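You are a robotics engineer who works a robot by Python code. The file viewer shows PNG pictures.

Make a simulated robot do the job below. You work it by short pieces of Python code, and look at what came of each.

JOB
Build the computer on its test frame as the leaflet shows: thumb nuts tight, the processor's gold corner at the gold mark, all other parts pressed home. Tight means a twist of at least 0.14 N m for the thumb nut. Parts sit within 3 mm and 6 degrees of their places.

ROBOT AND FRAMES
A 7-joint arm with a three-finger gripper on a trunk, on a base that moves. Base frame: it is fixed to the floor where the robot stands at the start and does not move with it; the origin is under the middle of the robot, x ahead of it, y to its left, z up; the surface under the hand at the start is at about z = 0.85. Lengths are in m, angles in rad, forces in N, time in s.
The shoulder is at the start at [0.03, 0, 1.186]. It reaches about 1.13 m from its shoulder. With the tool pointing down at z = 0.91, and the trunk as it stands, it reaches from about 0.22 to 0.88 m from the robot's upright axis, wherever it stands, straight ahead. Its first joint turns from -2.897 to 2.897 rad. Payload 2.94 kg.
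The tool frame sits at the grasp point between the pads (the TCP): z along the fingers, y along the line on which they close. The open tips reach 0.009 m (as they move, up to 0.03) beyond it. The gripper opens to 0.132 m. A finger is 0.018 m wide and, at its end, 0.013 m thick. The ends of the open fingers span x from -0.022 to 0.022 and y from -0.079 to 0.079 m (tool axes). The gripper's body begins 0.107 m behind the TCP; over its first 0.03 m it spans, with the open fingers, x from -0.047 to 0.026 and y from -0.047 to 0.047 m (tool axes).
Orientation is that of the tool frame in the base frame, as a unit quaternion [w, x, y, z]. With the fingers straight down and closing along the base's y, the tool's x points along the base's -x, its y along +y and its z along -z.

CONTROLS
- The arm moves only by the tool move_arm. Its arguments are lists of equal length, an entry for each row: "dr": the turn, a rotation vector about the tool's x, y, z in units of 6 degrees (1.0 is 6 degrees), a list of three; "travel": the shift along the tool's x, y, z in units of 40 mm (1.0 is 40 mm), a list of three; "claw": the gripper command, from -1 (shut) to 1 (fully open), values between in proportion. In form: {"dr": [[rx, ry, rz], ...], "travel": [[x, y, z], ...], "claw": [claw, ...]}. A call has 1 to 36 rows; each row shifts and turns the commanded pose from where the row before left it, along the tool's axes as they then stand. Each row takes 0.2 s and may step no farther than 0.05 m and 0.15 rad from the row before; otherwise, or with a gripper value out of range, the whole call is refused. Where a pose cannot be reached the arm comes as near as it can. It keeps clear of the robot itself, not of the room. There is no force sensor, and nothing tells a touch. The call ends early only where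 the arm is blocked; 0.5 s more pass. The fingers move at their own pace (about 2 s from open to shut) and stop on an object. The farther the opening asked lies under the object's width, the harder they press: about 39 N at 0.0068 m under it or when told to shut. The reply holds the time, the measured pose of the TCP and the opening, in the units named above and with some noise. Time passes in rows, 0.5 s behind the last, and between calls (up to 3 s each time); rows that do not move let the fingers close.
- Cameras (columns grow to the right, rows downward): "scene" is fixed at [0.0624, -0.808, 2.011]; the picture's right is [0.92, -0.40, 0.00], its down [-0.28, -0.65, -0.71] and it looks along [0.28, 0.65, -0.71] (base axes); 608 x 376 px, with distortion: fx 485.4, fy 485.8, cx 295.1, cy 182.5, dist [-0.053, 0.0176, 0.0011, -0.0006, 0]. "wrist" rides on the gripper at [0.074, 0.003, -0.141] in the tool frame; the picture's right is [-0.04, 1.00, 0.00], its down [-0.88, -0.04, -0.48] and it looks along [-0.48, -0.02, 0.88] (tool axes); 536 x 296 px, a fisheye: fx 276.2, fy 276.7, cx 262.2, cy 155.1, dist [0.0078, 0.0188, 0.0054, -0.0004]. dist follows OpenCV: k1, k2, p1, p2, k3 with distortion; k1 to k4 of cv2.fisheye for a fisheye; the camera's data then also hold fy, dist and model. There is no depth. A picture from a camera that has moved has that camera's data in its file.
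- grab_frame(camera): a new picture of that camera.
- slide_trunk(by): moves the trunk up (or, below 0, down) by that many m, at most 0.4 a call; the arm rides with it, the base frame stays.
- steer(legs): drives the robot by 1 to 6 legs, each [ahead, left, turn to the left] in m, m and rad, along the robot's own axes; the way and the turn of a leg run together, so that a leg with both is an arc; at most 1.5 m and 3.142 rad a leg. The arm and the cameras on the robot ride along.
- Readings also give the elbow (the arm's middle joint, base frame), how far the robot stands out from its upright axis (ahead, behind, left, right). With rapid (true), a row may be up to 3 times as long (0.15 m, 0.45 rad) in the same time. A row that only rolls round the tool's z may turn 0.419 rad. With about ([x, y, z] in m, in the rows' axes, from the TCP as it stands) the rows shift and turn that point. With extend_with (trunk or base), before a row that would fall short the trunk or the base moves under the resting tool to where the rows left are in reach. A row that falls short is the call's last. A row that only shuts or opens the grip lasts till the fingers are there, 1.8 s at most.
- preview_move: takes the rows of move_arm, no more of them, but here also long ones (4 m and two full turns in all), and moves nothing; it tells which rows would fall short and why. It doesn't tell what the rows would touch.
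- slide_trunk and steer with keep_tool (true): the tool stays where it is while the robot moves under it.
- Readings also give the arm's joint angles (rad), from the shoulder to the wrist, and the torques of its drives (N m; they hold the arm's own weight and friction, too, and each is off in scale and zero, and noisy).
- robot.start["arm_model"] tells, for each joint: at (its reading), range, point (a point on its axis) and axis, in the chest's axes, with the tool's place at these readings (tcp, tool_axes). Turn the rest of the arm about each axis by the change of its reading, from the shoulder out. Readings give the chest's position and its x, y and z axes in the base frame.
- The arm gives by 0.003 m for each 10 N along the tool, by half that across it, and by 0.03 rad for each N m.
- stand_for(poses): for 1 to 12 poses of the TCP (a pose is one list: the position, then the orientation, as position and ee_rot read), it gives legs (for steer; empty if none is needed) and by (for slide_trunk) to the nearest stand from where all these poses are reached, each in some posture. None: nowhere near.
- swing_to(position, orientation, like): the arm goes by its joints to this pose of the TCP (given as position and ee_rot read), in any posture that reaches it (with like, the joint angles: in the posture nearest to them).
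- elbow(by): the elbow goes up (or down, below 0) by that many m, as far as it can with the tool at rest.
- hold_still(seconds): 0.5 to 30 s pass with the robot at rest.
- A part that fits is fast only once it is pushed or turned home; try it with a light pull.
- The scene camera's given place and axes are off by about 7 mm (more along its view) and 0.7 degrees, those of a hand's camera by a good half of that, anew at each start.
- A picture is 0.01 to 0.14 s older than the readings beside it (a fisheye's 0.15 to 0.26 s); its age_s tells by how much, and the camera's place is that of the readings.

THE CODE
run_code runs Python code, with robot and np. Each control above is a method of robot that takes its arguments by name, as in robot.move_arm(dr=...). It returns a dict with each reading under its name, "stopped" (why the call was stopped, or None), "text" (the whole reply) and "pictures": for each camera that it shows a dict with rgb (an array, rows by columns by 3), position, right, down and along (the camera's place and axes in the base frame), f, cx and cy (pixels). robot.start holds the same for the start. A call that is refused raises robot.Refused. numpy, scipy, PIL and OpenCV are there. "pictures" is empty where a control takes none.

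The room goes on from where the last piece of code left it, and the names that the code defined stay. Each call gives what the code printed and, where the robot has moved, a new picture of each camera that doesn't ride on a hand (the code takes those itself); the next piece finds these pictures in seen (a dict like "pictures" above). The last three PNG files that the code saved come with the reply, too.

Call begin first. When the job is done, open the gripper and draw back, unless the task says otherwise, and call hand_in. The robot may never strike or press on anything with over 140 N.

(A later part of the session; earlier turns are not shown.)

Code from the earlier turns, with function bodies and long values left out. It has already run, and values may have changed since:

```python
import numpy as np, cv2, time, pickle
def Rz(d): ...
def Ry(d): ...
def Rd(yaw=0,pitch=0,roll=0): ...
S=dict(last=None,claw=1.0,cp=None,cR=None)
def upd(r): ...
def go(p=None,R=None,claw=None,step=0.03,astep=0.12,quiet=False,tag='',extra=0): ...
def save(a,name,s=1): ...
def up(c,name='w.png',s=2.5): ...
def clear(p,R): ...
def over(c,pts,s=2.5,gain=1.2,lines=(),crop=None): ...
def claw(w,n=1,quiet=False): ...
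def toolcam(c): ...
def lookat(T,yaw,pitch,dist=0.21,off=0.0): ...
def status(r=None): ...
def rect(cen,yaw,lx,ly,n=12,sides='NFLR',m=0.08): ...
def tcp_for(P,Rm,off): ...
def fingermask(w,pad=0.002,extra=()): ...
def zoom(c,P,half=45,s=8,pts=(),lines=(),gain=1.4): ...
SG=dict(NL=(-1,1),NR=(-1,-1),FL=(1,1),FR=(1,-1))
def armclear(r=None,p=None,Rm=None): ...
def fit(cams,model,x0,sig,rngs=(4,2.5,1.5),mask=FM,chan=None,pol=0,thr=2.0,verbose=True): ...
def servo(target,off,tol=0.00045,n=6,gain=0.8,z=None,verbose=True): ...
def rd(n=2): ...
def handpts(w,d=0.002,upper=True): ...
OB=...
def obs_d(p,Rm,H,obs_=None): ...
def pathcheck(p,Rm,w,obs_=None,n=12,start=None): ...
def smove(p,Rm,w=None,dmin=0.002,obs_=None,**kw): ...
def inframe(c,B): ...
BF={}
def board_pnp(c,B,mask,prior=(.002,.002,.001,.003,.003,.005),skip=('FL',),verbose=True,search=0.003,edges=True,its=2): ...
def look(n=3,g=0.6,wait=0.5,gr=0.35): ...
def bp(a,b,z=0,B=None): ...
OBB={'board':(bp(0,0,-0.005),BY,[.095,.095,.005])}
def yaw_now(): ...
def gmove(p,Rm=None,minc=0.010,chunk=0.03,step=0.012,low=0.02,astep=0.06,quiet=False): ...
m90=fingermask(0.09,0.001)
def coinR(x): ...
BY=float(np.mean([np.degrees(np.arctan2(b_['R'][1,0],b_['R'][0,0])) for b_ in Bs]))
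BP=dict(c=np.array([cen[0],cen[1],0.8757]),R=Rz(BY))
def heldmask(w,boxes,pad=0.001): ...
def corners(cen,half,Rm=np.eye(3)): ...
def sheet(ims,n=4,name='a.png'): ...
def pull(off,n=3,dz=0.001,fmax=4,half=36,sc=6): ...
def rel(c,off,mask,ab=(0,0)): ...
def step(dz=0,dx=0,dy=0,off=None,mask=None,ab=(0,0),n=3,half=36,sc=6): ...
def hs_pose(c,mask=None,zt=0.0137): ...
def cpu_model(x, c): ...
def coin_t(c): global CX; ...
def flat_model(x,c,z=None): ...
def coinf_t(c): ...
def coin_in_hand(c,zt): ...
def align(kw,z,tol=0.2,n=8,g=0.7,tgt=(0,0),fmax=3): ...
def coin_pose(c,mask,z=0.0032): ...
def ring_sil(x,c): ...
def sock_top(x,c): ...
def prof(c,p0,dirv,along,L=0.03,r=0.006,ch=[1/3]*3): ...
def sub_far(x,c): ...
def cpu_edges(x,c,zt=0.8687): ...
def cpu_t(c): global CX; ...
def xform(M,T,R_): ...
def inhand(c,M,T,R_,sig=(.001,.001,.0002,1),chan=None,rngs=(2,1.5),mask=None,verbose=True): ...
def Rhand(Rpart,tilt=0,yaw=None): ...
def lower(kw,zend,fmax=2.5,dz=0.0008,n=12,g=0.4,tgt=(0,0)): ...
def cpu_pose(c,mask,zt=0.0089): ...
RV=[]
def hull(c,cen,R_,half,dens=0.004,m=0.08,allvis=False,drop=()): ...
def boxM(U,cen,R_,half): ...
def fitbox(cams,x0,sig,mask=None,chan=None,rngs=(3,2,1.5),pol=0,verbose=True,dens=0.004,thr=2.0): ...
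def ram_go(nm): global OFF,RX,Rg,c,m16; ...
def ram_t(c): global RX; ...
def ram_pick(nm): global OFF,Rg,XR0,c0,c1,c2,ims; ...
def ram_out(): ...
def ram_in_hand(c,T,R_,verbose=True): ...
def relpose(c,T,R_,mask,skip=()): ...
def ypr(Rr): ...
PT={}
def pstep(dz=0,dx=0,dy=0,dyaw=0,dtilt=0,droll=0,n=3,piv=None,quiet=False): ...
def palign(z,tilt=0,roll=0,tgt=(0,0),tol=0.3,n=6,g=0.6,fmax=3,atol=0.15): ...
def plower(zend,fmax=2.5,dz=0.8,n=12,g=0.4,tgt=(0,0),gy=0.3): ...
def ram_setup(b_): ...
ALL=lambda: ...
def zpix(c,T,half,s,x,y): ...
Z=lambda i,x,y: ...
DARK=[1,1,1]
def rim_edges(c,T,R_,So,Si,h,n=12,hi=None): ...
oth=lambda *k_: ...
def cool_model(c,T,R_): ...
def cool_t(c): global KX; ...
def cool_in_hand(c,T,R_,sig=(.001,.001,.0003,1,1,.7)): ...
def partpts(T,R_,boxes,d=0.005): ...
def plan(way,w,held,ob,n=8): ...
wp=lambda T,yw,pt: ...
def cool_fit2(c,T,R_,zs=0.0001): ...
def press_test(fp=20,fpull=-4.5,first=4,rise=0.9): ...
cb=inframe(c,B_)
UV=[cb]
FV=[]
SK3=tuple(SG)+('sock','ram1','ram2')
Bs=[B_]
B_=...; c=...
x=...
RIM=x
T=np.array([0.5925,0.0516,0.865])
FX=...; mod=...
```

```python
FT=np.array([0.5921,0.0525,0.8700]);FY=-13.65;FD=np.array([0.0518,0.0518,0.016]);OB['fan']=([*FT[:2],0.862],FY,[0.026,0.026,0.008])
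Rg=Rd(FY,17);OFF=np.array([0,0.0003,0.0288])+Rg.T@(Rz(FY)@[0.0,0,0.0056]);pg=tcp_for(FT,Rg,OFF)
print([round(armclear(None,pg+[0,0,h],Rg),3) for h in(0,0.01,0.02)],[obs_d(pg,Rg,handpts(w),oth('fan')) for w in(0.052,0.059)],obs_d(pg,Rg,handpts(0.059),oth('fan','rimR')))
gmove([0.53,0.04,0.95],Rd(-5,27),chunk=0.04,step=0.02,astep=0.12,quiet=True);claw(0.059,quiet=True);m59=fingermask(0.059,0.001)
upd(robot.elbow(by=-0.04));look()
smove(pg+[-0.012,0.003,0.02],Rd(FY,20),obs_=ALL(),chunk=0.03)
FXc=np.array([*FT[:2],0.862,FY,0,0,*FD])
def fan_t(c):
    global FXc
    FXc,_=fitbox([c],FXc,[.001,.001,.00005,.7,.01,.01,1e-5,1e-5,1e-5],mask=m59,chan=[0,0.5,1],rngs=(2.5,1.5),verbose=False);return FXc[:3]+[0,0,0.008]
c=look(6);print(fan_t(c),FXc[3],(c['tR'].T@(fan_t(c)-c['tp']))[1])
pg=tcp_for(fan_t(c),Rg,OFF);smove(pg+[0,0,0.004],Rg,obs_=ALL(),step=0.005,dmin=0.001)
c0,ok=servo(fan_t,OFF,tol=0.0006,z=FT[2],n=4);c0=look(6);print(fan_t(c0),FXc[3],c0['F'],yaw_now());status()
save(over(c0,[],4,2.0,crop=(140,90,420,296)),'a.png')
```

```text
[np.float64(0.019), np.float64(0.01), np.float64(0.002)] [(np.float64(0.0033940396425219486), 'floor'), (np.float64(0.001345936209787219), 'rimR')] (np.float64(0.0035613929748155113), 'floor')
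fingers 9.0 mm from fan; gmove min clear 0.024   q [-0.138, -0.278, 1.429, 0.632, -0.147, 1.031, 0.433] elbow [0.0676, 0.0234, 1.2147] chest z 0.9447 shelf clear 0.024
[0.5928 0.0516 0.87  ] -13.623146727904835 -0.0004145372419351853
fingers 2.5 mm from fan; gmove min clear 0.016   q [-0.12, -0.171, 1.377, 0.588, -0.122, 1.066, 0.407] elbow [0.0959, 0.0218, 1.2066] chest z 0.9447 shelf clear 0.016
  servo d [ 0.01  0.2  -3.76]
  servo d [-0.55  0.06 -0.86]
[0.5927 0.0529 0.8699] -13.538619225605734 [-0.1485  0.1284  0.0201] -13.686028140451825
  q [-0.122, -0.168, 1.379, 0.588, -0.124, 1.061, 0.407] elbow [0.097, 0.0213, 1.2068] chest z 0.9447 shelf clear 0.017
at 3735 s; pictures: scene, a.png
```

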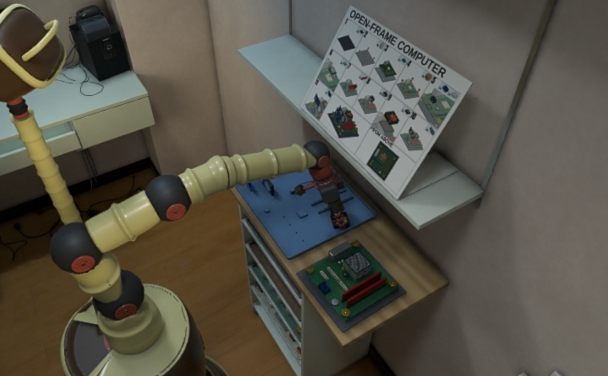

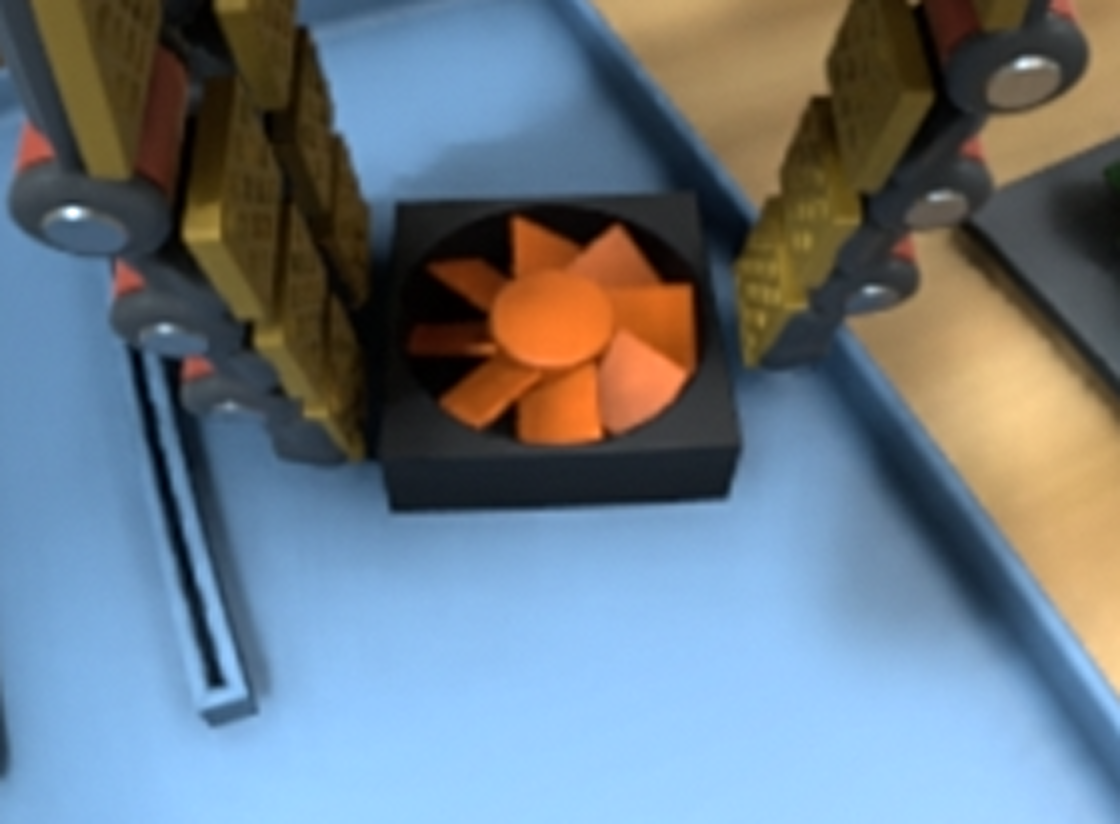

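```python
import inspect
status()
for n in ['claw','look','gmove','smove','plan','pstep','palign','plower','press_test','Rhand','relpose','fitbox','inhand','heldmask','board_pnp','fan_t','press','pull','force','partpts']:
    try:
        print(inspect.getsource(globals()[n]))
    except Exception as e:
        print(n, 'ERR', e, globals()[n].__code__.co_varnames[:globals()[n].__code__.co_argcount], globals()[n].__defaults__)
```

```text
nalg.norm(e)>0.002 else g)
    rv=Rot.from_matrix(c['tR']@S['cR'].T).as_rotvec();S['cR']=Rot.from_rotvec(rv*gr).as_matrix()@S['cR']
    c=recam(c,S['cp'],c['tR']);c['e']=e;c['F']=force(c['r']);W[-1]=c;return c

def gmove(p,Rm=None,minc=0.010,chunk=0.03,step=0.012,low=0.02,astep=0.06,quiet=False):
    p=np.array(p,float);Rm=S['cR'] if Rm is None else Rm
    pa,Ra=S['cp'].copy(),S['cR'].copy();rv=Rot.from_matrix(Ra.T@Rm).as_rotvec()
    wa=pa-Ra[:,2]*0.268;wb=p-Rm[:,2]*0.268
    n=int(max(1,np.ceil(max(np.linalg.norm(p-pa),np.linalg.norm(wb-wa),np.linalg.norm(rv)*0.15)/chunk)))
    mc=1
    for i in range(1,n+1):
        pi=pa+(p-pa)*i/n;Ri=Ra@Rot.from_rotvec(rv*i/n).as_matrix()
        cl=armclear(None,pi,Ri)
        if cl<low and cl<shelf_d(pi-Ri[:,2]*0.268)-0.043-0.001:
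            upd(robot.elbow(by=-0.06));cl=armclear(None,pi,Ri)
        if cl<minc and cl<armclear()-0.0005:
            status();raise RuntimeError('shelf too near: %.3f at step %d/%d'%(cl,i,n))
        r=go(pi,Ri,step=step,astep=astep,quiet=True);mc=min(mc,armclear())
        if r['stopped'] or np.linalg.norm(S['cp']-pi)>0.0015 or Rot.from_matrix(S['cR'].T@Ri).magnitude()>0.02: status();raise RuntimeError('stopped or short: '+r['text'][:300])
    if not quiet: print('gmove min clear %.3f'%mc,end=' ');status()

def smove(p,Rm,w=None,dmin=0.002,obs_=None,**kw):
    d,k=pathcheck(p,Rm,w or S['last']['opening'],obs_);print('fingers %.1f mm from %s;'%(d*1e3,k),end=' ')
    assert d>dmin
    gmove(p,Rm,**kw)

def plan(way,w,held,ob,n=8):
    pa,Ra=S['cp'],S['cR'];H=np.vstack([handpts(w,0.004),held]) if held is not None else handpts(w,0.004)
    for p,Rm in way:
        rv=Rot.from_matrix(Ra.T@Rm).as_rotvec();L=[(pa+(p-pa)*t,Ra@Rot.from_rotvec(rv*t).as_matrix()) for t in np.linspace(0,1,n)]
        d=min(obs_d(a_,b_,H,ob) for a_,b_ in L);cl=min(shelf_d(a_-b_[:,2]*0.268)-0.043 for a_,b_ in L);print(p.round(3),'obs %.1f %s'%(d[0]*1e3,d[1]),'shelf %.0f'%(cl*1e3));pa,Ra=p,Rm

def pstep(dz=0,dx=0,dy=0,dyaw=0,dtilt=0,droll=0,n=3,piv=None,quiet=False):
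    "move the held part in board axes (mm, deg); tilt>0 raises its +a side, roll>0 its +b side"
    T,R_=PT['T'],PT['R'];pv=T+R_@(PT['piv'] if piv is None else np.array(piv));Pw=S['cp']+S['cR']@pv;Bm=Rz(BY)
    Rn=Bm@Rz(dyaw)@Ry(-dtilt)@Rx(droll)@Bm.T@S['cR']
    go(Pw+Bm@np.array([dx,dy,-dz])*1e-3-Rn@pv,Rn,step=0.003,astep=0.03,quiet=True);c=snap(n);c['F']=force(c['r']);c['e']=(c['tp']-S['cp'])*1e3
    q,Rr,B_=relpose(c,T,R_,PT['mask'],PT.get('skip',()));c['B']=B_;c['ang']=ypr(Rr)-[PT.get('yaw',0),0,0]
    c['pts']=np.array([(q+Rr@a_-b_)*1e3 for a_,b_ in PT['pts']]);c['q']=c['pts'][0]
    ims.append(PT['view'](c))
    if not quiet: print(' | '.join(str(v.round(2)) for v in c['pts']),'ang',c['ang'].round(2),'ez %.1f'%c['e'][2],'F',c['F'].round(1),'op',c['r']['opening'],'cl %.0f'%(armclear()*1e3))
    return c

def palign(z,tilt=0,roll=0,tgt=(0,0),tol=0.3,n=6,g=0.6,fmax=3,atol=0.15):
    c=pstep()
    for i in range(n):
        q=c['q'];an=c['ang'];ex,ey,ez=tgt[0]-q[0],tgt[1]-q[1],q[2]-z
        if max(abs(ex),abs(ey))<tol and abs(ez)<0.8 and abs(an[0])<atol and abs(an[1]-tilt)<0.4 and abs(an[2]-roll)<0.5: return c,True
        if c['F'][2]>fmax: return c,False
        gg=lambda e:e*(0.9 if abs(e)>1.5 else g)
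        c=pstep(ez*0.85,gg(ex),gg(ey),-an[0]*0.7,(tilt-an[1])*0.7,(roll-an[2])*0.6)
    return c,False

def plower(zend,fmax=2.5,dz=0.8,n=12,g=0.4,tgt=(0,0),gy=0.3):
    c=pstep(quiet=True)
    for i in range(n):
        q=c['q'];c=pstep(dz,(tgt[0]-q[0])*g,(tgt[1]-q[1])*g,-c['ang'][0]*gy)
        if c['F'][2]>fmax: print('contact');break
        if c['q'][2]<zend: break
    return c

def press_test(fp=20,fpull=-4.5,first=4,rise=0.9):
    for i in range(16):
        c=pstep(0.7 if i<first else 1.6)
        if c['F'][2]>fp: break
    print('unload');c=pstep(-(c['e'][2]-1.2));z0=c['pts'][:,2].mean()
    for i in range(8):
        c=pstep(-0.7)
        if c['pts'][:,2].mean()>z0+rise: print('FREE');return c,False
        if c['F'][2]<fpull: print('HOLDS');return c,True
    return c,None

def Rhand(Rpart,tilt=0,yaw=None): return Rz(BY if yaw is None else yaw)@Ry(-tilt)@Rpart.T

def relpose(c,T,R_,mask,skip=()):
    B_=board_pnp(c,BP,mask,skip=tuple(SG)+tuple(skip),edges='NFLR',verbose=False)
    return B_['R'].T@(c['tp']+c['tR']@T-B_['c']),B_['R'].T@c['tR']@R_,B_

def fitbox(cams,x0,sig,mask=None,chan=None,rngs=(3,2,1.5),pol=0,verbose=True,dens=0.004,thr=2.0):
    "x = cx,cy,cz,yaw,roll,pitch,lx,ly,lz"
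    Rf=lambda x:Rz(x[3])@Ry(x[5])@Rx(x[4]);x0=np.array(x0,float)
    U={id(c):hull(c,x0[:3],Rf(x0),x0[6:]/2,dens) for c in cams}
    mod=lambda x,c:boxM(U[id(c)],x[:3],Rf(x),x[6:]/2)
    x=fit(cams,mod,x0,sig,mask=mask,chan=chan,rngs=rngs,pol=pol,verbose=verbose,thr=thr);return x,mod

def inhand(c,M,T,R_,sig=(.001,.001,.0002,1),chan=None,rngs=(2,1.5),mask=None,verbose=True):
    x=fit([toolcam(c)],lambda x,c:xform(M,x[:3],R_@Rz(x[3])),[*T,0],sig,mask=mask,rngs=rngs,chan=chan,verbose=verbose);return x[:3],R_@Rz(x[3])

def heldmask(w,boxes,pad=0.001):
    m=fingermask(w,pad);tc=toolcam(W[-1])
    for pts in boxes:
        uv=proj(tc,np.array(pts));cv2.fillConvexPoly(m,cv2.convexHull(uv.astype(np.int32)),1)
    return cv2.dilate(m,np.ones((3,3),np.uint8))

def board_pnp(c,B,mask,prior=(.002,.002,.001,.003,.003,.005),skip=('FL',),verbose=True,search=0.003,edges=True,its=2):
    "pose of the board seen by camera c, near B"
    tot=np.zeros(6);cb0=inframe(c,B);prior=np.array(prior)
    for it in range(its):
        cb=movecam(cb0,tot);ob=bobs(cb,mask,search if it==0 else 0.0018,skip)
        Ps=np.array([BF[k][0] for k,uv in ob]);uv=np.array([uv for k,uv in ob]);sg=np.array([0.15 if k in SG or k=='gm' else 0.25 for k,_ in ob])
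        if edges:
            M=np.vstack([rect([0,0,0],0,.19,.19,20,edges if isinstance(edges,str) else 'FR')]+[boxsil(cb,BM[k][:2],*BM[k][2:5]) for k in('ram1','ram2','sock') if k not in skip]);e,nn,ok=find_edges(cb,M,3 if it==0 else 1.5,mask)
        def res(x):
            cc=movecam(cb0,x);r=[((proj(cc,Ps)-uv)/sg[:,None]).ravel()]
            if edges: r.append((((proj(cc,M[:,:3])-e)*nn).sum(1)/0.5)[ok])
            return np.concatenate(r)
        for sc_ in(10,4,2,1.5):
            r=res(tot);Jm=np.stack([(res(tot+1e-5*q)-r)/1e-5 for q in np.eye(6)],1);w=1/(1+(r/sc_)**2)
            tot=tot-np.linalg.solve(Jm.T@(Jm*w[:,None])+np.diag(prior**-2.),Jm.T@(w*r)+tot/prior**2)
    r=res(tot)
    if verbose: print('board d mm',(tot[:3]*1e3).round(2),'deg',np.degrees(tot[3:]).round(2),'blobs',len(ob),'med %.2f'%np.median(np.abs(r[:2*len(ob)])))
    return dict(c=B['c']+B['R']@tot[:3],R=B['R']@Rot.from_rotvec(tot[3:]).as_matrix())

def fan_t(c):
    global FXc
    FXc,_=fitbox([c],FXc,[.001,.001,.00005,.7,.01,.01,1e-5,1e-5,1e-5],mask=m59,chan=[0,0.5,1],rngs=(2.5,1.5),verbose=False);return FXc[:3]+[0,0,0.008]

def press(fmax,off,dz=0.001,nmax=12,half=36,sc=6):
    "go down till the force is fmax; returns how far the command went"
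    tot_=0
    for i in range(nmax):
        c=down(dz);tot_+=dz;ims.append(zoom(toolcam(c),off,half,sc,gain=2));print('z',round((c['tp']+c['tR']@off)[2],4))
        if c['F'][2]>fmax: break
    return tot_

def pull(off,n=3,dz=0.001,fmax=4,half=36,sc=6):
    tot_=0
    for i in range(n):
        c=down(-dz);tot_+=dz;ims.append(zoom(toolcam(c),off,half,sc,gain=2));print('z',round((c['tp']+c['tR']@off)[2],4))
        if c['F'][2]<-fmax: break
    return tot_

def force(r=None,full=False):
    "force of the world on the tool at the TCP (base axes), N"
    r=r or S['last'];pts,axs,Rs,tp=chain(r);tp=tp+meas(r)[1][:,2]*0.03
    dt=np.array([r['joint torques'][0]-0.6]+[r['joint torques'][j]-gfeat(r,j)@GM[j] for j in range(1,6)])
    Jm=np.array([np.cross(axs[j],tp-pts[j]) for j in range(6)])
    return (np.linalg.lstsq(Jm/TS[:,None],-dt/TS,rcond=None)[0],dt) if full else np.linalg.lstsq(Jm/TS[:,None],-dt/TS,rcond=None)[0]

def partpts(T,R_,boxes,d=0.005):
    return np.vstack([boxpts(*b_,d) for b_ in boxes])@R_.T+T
at 3735 s; pictures: none, as the robot has not moved
```

```python
status()
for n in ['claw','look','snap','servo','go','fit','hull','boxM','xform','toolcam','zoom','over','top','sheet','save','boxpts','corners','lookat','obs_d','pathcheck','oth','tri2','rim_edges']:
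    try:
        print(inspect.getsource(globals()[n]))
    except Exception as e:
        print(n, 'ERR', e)
```

```text
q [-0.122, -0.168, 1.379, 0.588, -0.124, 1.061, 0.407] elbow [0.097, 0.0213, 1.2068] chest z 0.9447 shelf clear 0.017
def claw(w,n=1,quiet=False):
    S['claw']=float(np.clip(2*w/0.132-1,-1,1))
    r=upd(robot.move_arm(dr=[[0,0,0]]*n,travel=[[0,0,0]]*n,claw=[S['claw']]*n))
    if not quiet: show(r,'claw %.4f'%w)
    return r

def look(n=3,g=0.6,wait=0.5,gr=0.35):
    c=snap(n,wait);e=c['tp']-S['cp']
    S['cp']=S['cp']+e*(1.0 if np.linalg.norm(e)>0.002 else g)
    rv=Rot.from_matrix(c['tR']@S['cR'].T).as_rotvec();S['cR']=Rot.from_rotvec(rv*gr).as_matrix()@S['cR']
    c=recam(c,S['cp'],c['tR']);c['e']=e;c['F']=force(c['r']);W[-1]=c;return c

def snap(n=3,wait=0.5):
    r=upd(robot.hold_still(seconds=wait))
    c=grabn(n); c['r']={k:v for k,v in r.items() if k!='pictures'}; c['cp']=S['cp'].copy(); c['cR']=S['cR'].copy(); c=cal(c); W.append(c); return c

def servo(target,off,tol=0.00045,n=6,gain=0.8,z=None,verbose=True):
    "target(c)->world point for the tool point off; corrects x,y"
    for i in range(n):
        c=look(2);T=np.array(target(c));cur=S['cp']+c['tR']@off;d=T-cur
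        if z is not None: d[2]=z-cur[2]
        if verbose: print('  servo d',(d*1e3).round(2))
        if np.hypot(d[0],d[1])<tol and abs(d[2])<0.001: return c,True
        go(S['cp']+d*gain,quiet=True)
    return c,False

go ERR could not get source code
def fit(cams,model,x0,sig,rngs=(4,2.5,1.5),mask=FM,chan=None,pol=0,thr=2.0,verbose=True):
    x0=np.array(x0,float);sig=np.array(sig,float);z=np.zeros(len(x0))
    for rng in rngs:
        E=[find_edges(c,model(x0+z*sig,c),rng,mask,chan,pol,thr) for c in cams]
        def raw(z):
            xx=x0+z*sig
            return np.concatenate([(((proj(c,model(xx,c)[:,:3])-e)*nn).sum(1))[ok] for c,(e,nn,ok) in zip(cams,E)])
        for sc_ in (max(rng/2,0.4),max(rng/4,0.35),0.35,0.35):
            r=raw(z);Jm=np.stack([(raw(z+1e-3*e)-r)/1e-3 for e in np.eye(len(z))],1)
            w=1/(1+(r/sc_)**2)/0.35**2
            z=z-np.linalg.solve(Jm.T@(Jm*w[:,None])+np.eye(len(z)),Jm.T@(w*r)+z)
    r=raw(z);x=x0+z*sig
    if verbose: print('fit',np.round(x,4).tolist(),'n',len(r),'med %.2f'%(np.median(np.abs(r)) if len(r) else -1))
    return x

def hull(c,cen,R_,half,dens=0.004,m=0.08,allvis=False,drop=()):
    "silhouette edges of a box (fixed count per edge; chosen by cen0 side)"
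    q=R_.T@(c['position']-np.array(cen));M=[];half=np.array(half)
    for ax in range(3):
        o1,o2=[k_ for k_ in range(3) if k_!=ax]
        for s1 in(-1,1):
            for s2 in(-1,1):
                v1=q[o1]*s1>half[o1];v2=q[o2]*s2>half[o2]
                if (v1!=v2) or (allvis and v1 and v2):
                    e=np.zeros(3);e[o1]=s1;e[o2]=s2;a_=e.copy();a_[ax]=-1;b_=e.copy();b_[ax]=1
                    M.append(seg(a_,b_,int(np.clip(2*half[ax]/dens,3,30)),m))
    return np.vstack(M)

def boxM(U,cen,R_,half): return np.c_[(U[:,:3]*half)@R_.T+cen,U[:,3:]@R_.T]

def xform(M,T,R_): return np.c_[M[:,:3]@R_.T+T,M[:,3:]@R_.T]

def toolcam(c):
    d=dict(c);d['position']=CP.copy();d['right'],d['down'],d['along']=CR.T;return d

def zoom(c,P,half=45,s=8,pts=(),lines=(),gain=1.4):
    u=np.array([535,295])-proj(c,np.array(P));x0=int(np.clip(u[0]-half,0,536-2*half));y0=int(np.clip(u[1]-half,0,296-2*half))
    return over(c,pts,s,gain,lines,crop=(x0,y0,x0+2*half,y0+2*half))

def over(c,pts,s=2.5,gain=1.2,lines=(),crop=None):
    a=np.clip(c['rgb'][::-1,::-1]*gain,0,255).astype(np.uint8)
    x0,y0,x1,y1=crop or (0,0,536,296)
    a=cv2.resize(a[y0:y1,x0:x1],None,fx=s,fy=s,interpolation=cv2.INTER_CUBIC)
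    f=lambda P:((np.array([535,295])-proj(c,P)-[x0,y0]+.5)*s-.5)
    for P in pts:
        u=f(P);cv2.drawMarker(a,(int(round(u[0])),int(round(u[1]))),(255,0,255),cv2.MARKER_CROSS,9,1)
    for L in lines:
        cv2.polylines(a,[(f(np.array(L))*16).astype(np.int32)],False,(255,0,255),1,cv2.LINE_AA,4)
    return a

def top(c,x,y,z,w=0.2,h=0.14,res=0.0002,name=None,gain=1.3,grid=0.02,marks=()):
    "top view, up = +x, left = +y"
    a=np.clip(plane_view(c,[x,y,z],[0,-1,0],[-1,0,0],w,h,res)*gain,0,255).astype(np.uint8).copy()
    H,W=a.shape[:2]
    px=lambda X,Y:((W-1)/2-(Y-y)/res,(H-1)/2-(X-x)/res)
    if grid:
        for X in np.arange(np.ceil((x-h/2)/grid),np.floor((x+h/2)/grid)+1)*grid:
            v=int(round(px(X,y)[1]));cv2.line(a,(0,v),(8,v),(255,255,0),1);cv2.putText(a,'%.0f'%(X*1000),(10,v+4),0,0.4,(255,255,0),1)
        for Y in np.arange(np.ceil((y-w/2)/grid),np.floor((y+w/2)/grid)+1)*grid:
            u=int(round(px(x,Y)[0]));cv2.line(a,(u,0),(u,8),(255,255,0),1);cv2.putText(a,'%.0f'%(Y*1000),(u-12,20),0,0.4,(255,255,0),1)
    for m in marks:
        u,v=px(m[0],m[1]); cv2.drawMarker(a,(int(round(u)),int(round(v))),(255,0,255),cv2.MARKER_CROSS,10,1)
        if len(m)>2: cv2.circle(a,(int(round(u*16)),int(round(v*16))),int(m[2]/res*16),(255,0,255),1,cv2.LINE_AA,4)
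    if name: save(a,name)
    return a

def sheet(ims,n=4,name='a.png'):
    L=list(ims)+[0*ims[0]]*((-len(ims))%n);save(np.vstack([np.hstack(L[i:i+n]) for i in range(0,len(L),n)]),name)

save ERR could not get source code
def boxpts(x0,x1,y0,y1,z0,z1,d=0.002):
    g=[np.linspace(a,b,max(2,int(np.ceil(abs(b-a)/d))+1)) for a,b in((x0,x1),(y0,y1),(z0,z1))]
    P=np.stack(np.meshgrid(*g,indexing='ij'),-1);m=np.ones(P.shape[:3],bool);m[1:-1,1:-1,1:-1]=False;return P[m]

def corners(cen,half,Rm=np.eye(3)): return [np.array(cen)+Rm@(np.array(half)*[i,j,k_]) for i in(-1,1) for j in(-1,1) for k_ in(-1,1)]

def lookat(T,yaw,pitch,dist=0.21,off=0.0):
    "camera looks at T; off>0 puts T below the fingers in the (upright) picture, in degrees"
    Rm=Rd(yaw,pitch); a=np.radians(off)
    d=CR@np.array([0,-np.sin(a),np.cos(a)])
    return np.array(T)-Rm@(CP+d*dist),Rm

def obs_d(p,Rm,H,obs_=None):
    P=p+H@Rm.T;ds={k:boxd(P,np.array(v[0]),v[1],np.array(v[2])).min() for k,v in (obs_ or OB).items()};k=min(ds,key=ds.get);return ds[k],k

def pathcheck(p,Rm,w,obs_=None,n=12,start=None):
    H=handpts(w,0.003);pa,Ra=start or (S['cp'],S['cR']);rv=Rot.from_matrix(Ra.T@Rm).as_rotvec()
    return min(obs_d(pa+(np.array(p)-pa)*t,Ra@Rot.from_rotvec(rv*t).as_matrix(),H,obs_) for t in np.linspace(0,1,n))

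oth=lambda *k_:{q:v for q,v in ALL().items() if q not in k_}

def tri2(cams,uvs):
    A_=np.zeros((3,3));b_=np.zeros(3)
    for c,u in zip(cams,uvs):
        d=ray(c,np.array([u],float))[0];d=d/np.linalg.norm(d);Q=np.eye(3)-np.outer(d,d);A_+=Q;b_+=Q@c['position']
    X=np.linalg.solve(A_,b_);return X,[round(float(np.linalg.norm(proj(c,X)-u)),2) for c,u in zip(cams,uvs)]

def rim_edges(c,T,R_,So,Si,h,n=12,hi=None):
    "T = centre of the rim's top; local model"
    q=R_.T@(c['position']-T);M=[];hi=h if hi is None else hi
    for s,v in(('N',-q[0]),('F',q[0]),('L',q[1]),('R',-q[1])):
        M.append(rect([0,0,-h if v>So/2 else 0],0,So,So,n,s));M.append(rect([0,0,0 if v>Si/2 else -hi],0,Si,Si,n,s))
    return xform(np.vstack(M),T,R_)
at 3735 s; pictures: none, as the robot has not moved
```

```python
c0=look();ft=fan_t(c0);print(ft,FXc,FY,OFF,c0['tp']+c0['tR']@OFF, c0['F'])
ims=[over(c0,[ft],2,1.5)]
claw(0.044)
c1=look();print(c1['F'],c1['e'])
ims.append(over(c1,[ft],2,1.5));sheet(ims,1)
```

```text
[0.5928 0.053  0.8699] [  0.5928   0.053    0.8619 -13.5124  -0.0003   0.0037   0.0518   0.0518   0.016 ] -13.65 [-0.0016  0.0003  0.0234] [0.5933 0.053  0.8709] [ 0.0728 -0.0858 -0.0931]
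claw 0.0440 t=3736 p [0.5851 0.0545 0.8917] open 0.0519  err mm [ 0.1 -0.3 -1.1] deg [-0.19  0.17 -0.18] 
[ 0.4047 -0.0159 -0.3791] [ 0.0005  0.0004 -0.001 ]
at 3737 s; pictures: scene, a.png
```

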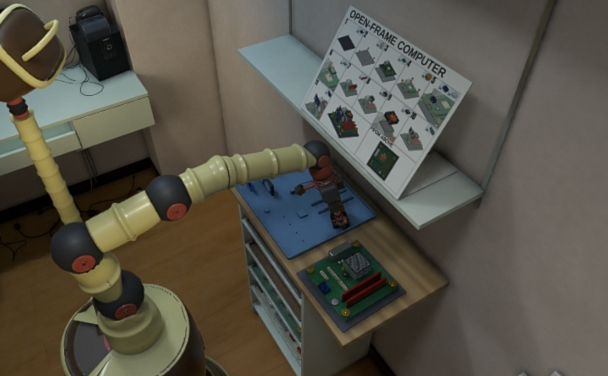

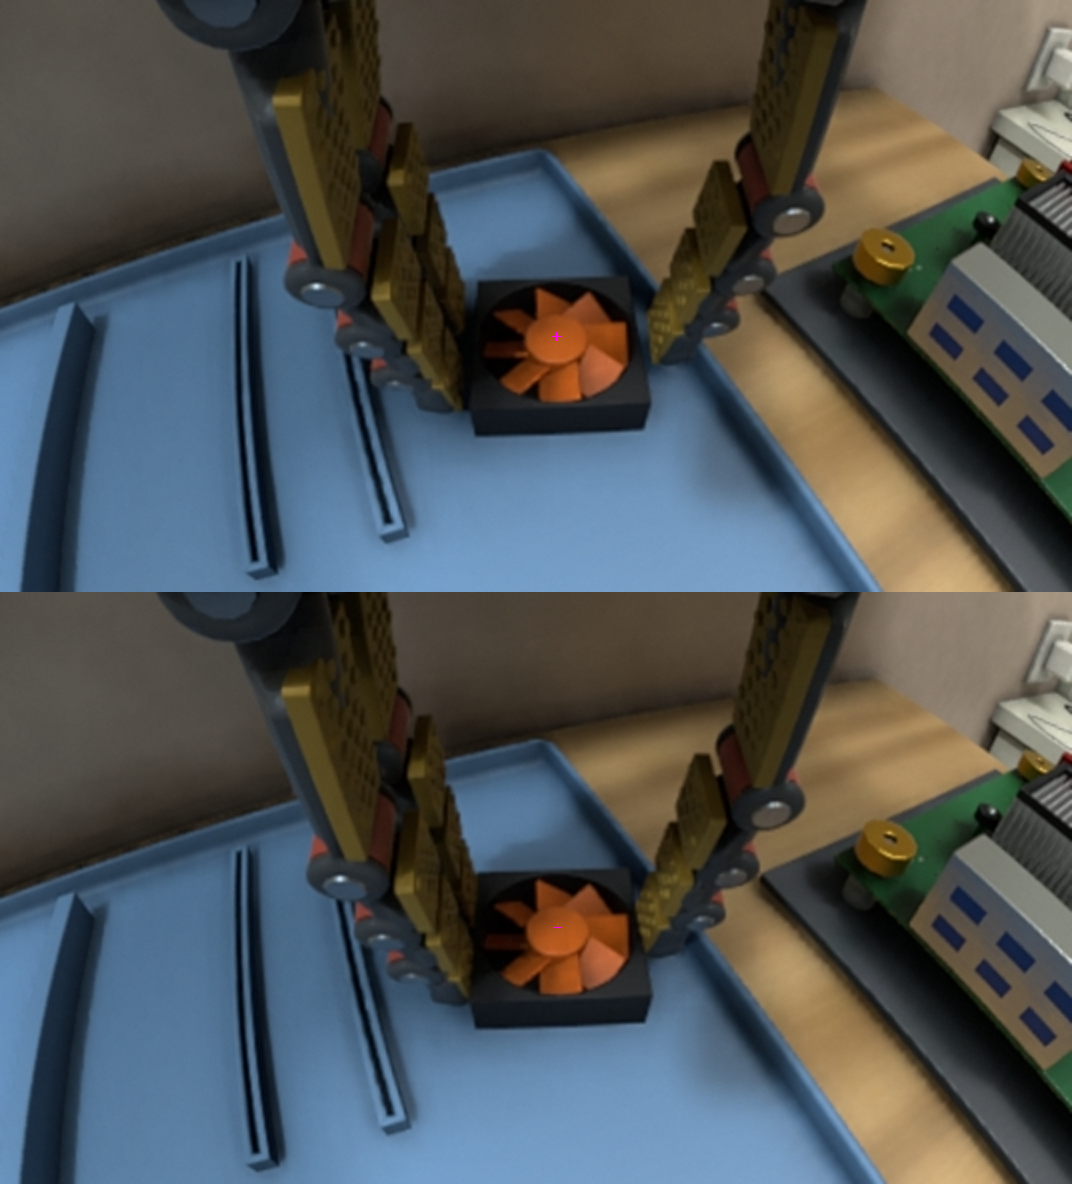

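```python
m52=fingermask(0.052,0.001)
FX1,_=fitbox([c1],FXc,[.001,.001,.00005,.7,.01,.01,1e-5,1e-5,1e-5],mask=m52,chan=[0,0.5,1],rngs=(2.5,1.5))
TF=c1['tR'].T@(FX1[:3]+[0,0,0.008]-c1['tp']);RF=c1['tR'].T@Rz(FX1[3]);print(TF,RF.round(3))
gmove(S['cp']+[-0.002,0.001,0.007],step=0.004)
c2=look();print(c2['F'])
OB.pop('fan',None)
print({k:(np.round(v[0],3),v[1],np.round(v[2],3)) for k,v in ALL().items()})
save(over(c2,[c2['tp']+c2['tR']@TF],2,1.5),'a.png')
```

```text
fit [0.5923, 0.0531, 0.8619, -13.4487, -0.0003, 0.0042, 0.0518, 0.0518, 0.016] n 34 med 0.14
[-0.0004  0.      0.0235] [[-0.956  0.004 -0.292]
 [ 0.006  1.    -0.007]
 [ 0.292 -0.008 -0.956]]
gmove min clear 0.012   q [-0.124, -0.171, 1.368, 0.59, -0.126, 1.075, 0.408] elbow [0.0939, 0.0234, 1.2096] chest z 0.9447 shelf clear 0.012
[-0.5981  0.1365  0.1418]
{'floor': (array([0.508, 0.191, 0.844]), 6.8, array([0.5 , 0.5 , 0.01])), 'rimF': (array([0.687, 0.212, 0.858]), 6.8, array([0.002, 0.19 , 0.007])), 'rimR': (array([0.546, 0.004, 0.858]), 6.8, array([0.165, 0.002, 0.007])), 'wall': (array([0.805, 0.035, 1.   ]), 6.8, array([0.05, 1.  , 1.  ])), 'rimN': (array([0.364, 0.174, 0.858]), 6.8, array([0.002, 0.19 , 0.007])), 'peg0': (array([0.444, 0.106, 0.857]), 0, array([0.002, 0.002, 0.004])), 'peg1': (array([0.449, 0.068, 0.857]), 0, array([0.002, 0.002, 0.004])), 'peg2': (array([0.453, 0.032, 0.857]), 0, array([0.002, 0.002, 0.004])), 'ped': (array([0.398, 0.19 , 0.857]), 6.8, array([0.006, 0.006, 0.003])), 'gpu': (array([0.437, 0.31 , 0.882]), 7, array([0.009, 0.074, 0.029])), 'net': (array([0.378, 0.32 , 0.877]), 7, array([0.007, 0.047, 0.025])), 'peg3': (array([0.439, 0.144, 0.857]), 0, array([0.002, 0.002, 0.003])), 'cpuped': (array([0.496, 0.131, 0.858]), 7, array([0.014, 0.014, 0.004])), 'table': (array([0.6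 , 0.  , 0.84]), 6.8, array([0.3 , 0.5 , 0.01])), 'board': (array([ 0.513, -0.164,  0.871]), 9.8, array([0.095, 0.095, 0.005])), 'b_io': (array([ 0.521, -0.078,  0.893]), 9.8, array([0.034, 0.012, 0.017])), 'b_sock': (array([ 0.541, -0.145,  0.878]), 9.8, array([0.024, 0.024, 0.002])), 'b_pcie': (array([ 0.477, -0.15 ,  0.879]), 9.8, array([0.004, 0.046, 0.003])), 'b_pci1': (array([ 0.449, -0.126,  0.879]), 9.8, array([0.004, 0.017, 0.003])), 'b_ram1': (array([ 0.521, -0.208,  0.878]), 9.8, array([0.068, 0.004, 0.002])), 'b_ram2': (array([ 0.525, -0.231,  0.878]), 9.8, array([0.068, 0.004, 0.002])), 'b_caps': (array([ 0.529, -0.1  ,  0.88 ]), 9.8, array([0.025, 0.003, 0.004])), 'b_pinN': (array([ 0.5  , -0.152,  0.884]), 9.8, array([0.002, 0.002, 0.008])), 'b_pinF': (array([ 0.58 , -0.138,  0.884]), 9.8, array([0.002, 0.002, 0.008])), 'nutNL': (array([ 0.419, -0.097,  0.883]), 9.8, array([0.01 , 0.01 , 0.007])), 'nutNR': (array([ 0.447, -0.258,  0.883]), 9.8, array([0.01 , 0.01 , 0.007])), 'nutFL': (array([ 0.58 , -0.069,  0.883]), 0, array([0.01 , 0.01 , 0.007])), 'nutFR': (array([ 0.608, -0.23 ,  0.883]), 0, array([0.01 , 0.01 , 0.007])), 'hs': (array([ 0.43 , -0.162,  0.883]), 9.220758040837204, array([0.009, 0.015, 0.007])), 'coin': (array([ 0.438, -0.211,  0.877]), 9.220758040837204, array([0.012, 0.012, 0.002])), 'cpu': (array([ 0.54 , -0.145,  0.88 ]), 9.220758040837204, array([0.015, 0.015, 0.004])), 'ram2': (array([ 0.524, -0.231,  0.896]), 9.220758040837204, array([0.066, 0.004, 0.02 ])), 'ram1': (array([ 0.52 , -0.208,  0.896]), 9.220758040837204, array([0.066, 0.004, 0.02 ])), 'cooler': (array([ 0.54 , -0.145,  0.901]), 9.220758040837204, array([0.029, 0.029, 0.017]))}
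at 3738 s; pictures: scene, a.png
```

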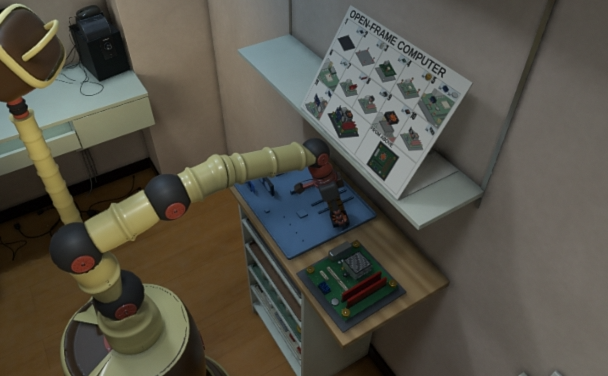

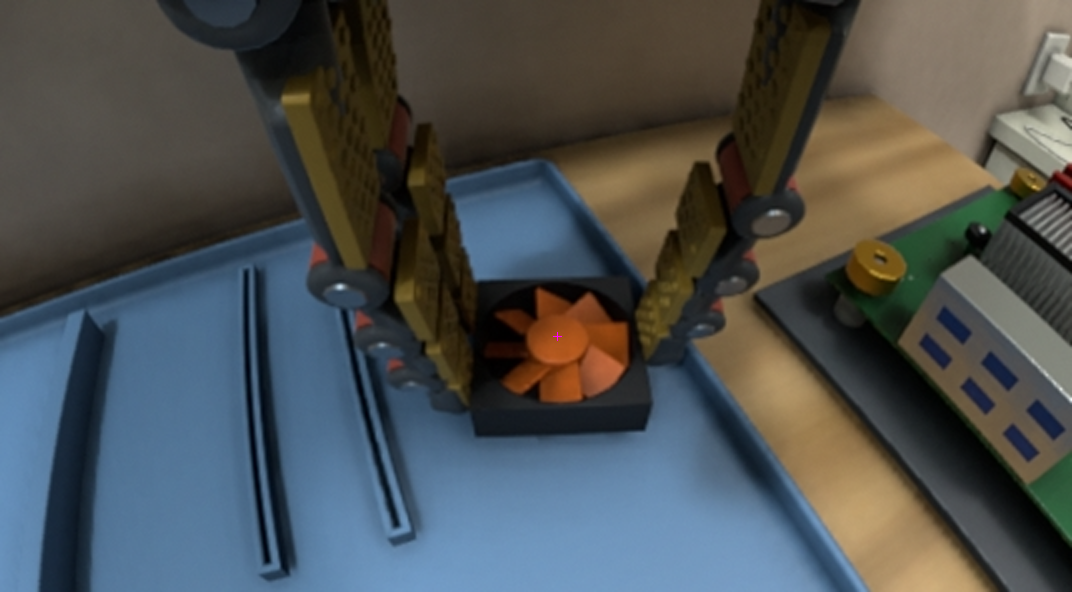

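```python
heldF=partpts(TF,RF,[(-.026,.026,-.026,.026,-.016,0)])
def fanpose(P,yaw,tilt=0):
    Rm=Rz(yaw)@Ry(-tilt)@RF.T;return np.array(P)-Rm@TF,Rm
cur=S['cp']+S['cR']@TF;print(cur)
way=[fanpose(cur+[-0.005,0.002,0.014],-13.5,7),fanpose([0.56,0.05,0.915],-8,10),fanpose([0.52,0.03,0.965],3,8),fanpose([0.52,-0.08,0.965],BY,3),fanpose(bp(0.0297,0.014,0.059+0.022),BY,0)]
plan(way,0.052,heldF,oth('floor'))
```

```text
[0.5908 0.0534 0.877 ]
[0.576 0.058 0.912] obs 8.7 rimR shelf 13
[0.549 0.052 0.936] obs 17.0 rimR shelf 35
[0.51  0.03  0.986] obs 37.5 rimR shelf 66
[ 0.512 -0.081  0.987] obs 32.7 cooler shelf 89
[ 0.532 -0.146  0.979] obs 23.2 cooler shelf 63
at 3738 s; pictures: none, as the robot has not moved
```

```python
for p,Rm in way: gmove(p,Rm)
c3=look();print(c3['F'],c3['r']['opening'])
rim=rect(bp(0.0297,0.014,0.043),BY,0.0531,0.0531,4,'NFLR')[:,:3]
save(over(c3,[c3['tp']+c3['tR']@TF]+list(rim),3,1.8),'a.png')
```

```text
gmove min clear 0.020   q [-0.148, -0.311, 1.445, 0.656, -0.192, 0.974, 0.466] elbow [0.0617, 0.0217, 1.208] chest z 0.9392 shelf clear 0.034
gmove min clear 0.050   q [-0.129, -0.485, 1.501, 0.782, -0.157, 0.894, 0.34] elbow [0.0171, 0.0136, 1.2334] chest z 0.9497 shelf clear 0.065
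gmove min clear 0.077   q [-0.045, -0.6, 1.449, 0.85, 0.002, 1.004, -0.009] elbow [-0.022, 0.0033, 1.2464] chest z 0.9435 shelf clear 0.099
gmove min clear 0.091   q [0.19, -0.464, 1.358, 0.791, 0.129, 1.124, -0.38] elbow [0.0117, -0.0172, 1.2457] chest z 0.9377 shelf clear 0.091
gmove min clear 0.063   q [0.284, -0.276, 1.264, 0.686, 0.131, 1.196, -0.473] elbow [0.052, -0.0426, 1.2392] chest z 0.9364 shelf clear 0.063
[ 0.3559 -0.0343 -0.2037] 0.0519
at 3755 s; pictures: scene, a.png
```

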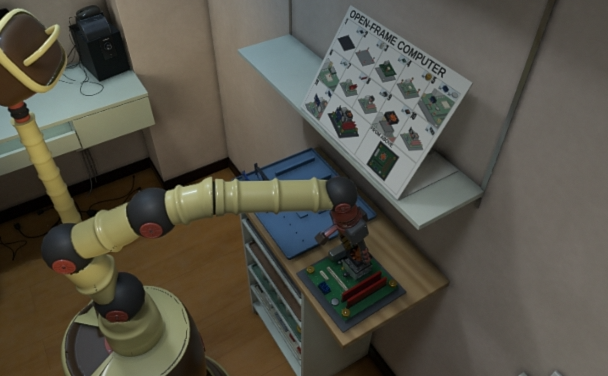

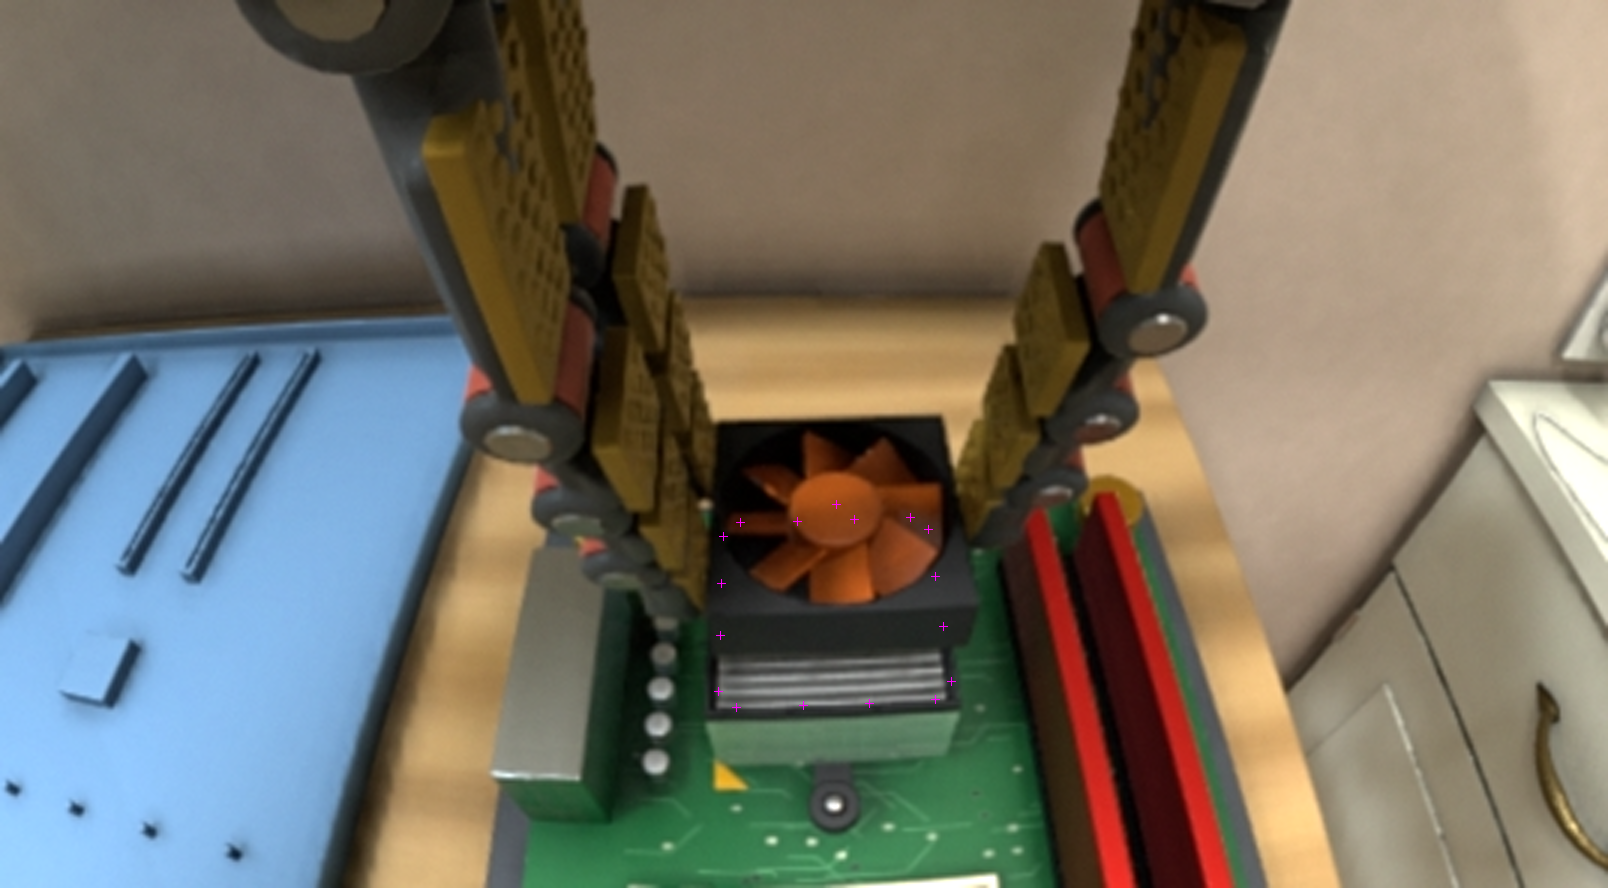

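```python
print({k:(v if k not in('mask',) else v.shape) for k,v in PT.items()});print(SK3,SG if not isinstance(SG,dict) else list(SG),list(BF)[:60])
tc=toolcam(c3)
UF=hull(tc,TF-RF@[0,0,0.008],RF,np.array(FD)/2,0.003)
MF=boxM(UF,np.array([0,0,-0.008]),np.eye(3),np.array(FD)/2)
T2,R2=inhand(c3,MF,TF,RF,mask=m52,chan=[0,1,0.3]);print((T2-TF)*1e3)
mF=heldmask(0.052,[corners(TF-RF@[0,0,0.008],np.array(FD)/2,RF)])
q,Rr,B_=relpose(c3,TF,RF,mF,PT.get('skip',()));print(q*1e3,ypr(Rr),B_['c'],ypr(B_['R']))
cb=inframe(c3,B_)
save(over(c3,list(c3['tp']+xform(MF,TF,RF)[:,:3]@c3['tR'].T),7,2.5,crop=(200,125,360,285)),'a.png')
L=[np.array([[0.0297+i*s/2,0.014+j*s/2,z] for i,j in((-1,-1),(-1,1),(1,1),(1,-1),(-1,-1))]) for s,z in((0.0531,0.0428),(0.058,0.0428))]
save(over(cb,[],7,2.5,lines=L,crop=(200,125,360,285)),'b.png')
save(over(cb,[],7,2.5,crop=(200,125,360,285)),'c.png')
```

```text
{'T': array([-0.0091,  0.0001,  0.0163]), 'R': array([[-0.8575,  0.0019, -0.5145],
       [-0.0017,  1.    ,  0.0066],
       [ 0.5145,  0.0065, -0.8575]]), 'piv': array([ 0.    ,  0.    , -0.0328]), 'yaw': 0, 'pts': [(array([-0.0408,  0.    , -0.0328]), array([-0.0109,  0.014 ,  0.    ])), (array([ 0.0408,  0.    , -0.0328]), array([0.0707, 0.014 , 0.    ]))], 'mask': (296, 536), 'view': <function <lambda> at 0x7f5433c06980>, 'skip': ('sock', 'ram1', 'ram2')}
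('NL', 'NR', 'FL', 'FR', 'sock', 'ram1', 'ram2') ['NL', 'NR', 'FL', 'FR'] ['d0', 'd1', 'd2', 'd3', 'd4', 'd5', 'd6', 'd7', 'd8', 'd9', 'd10', 'd11', 'd12', 'd13', 'd14', 'd15', 'd16', 'd17', 'd18', 'NL', 'NR', 'FL', 'FR', 'gm']
fit [-0.0001, 0.0001, 0.0234, -0.1987] n 37 med 0.13
[ 0.3591  0.0847 -0.0364]
[29.5075 12.4789 81.1893] [ 0.0605 -0.0146  0.0566] [ 0.5132 -0.1625  0.8753] [9.2771 0.0162 0.0353]
at 3755 s; pictures: a.png, b.png, c.png
```

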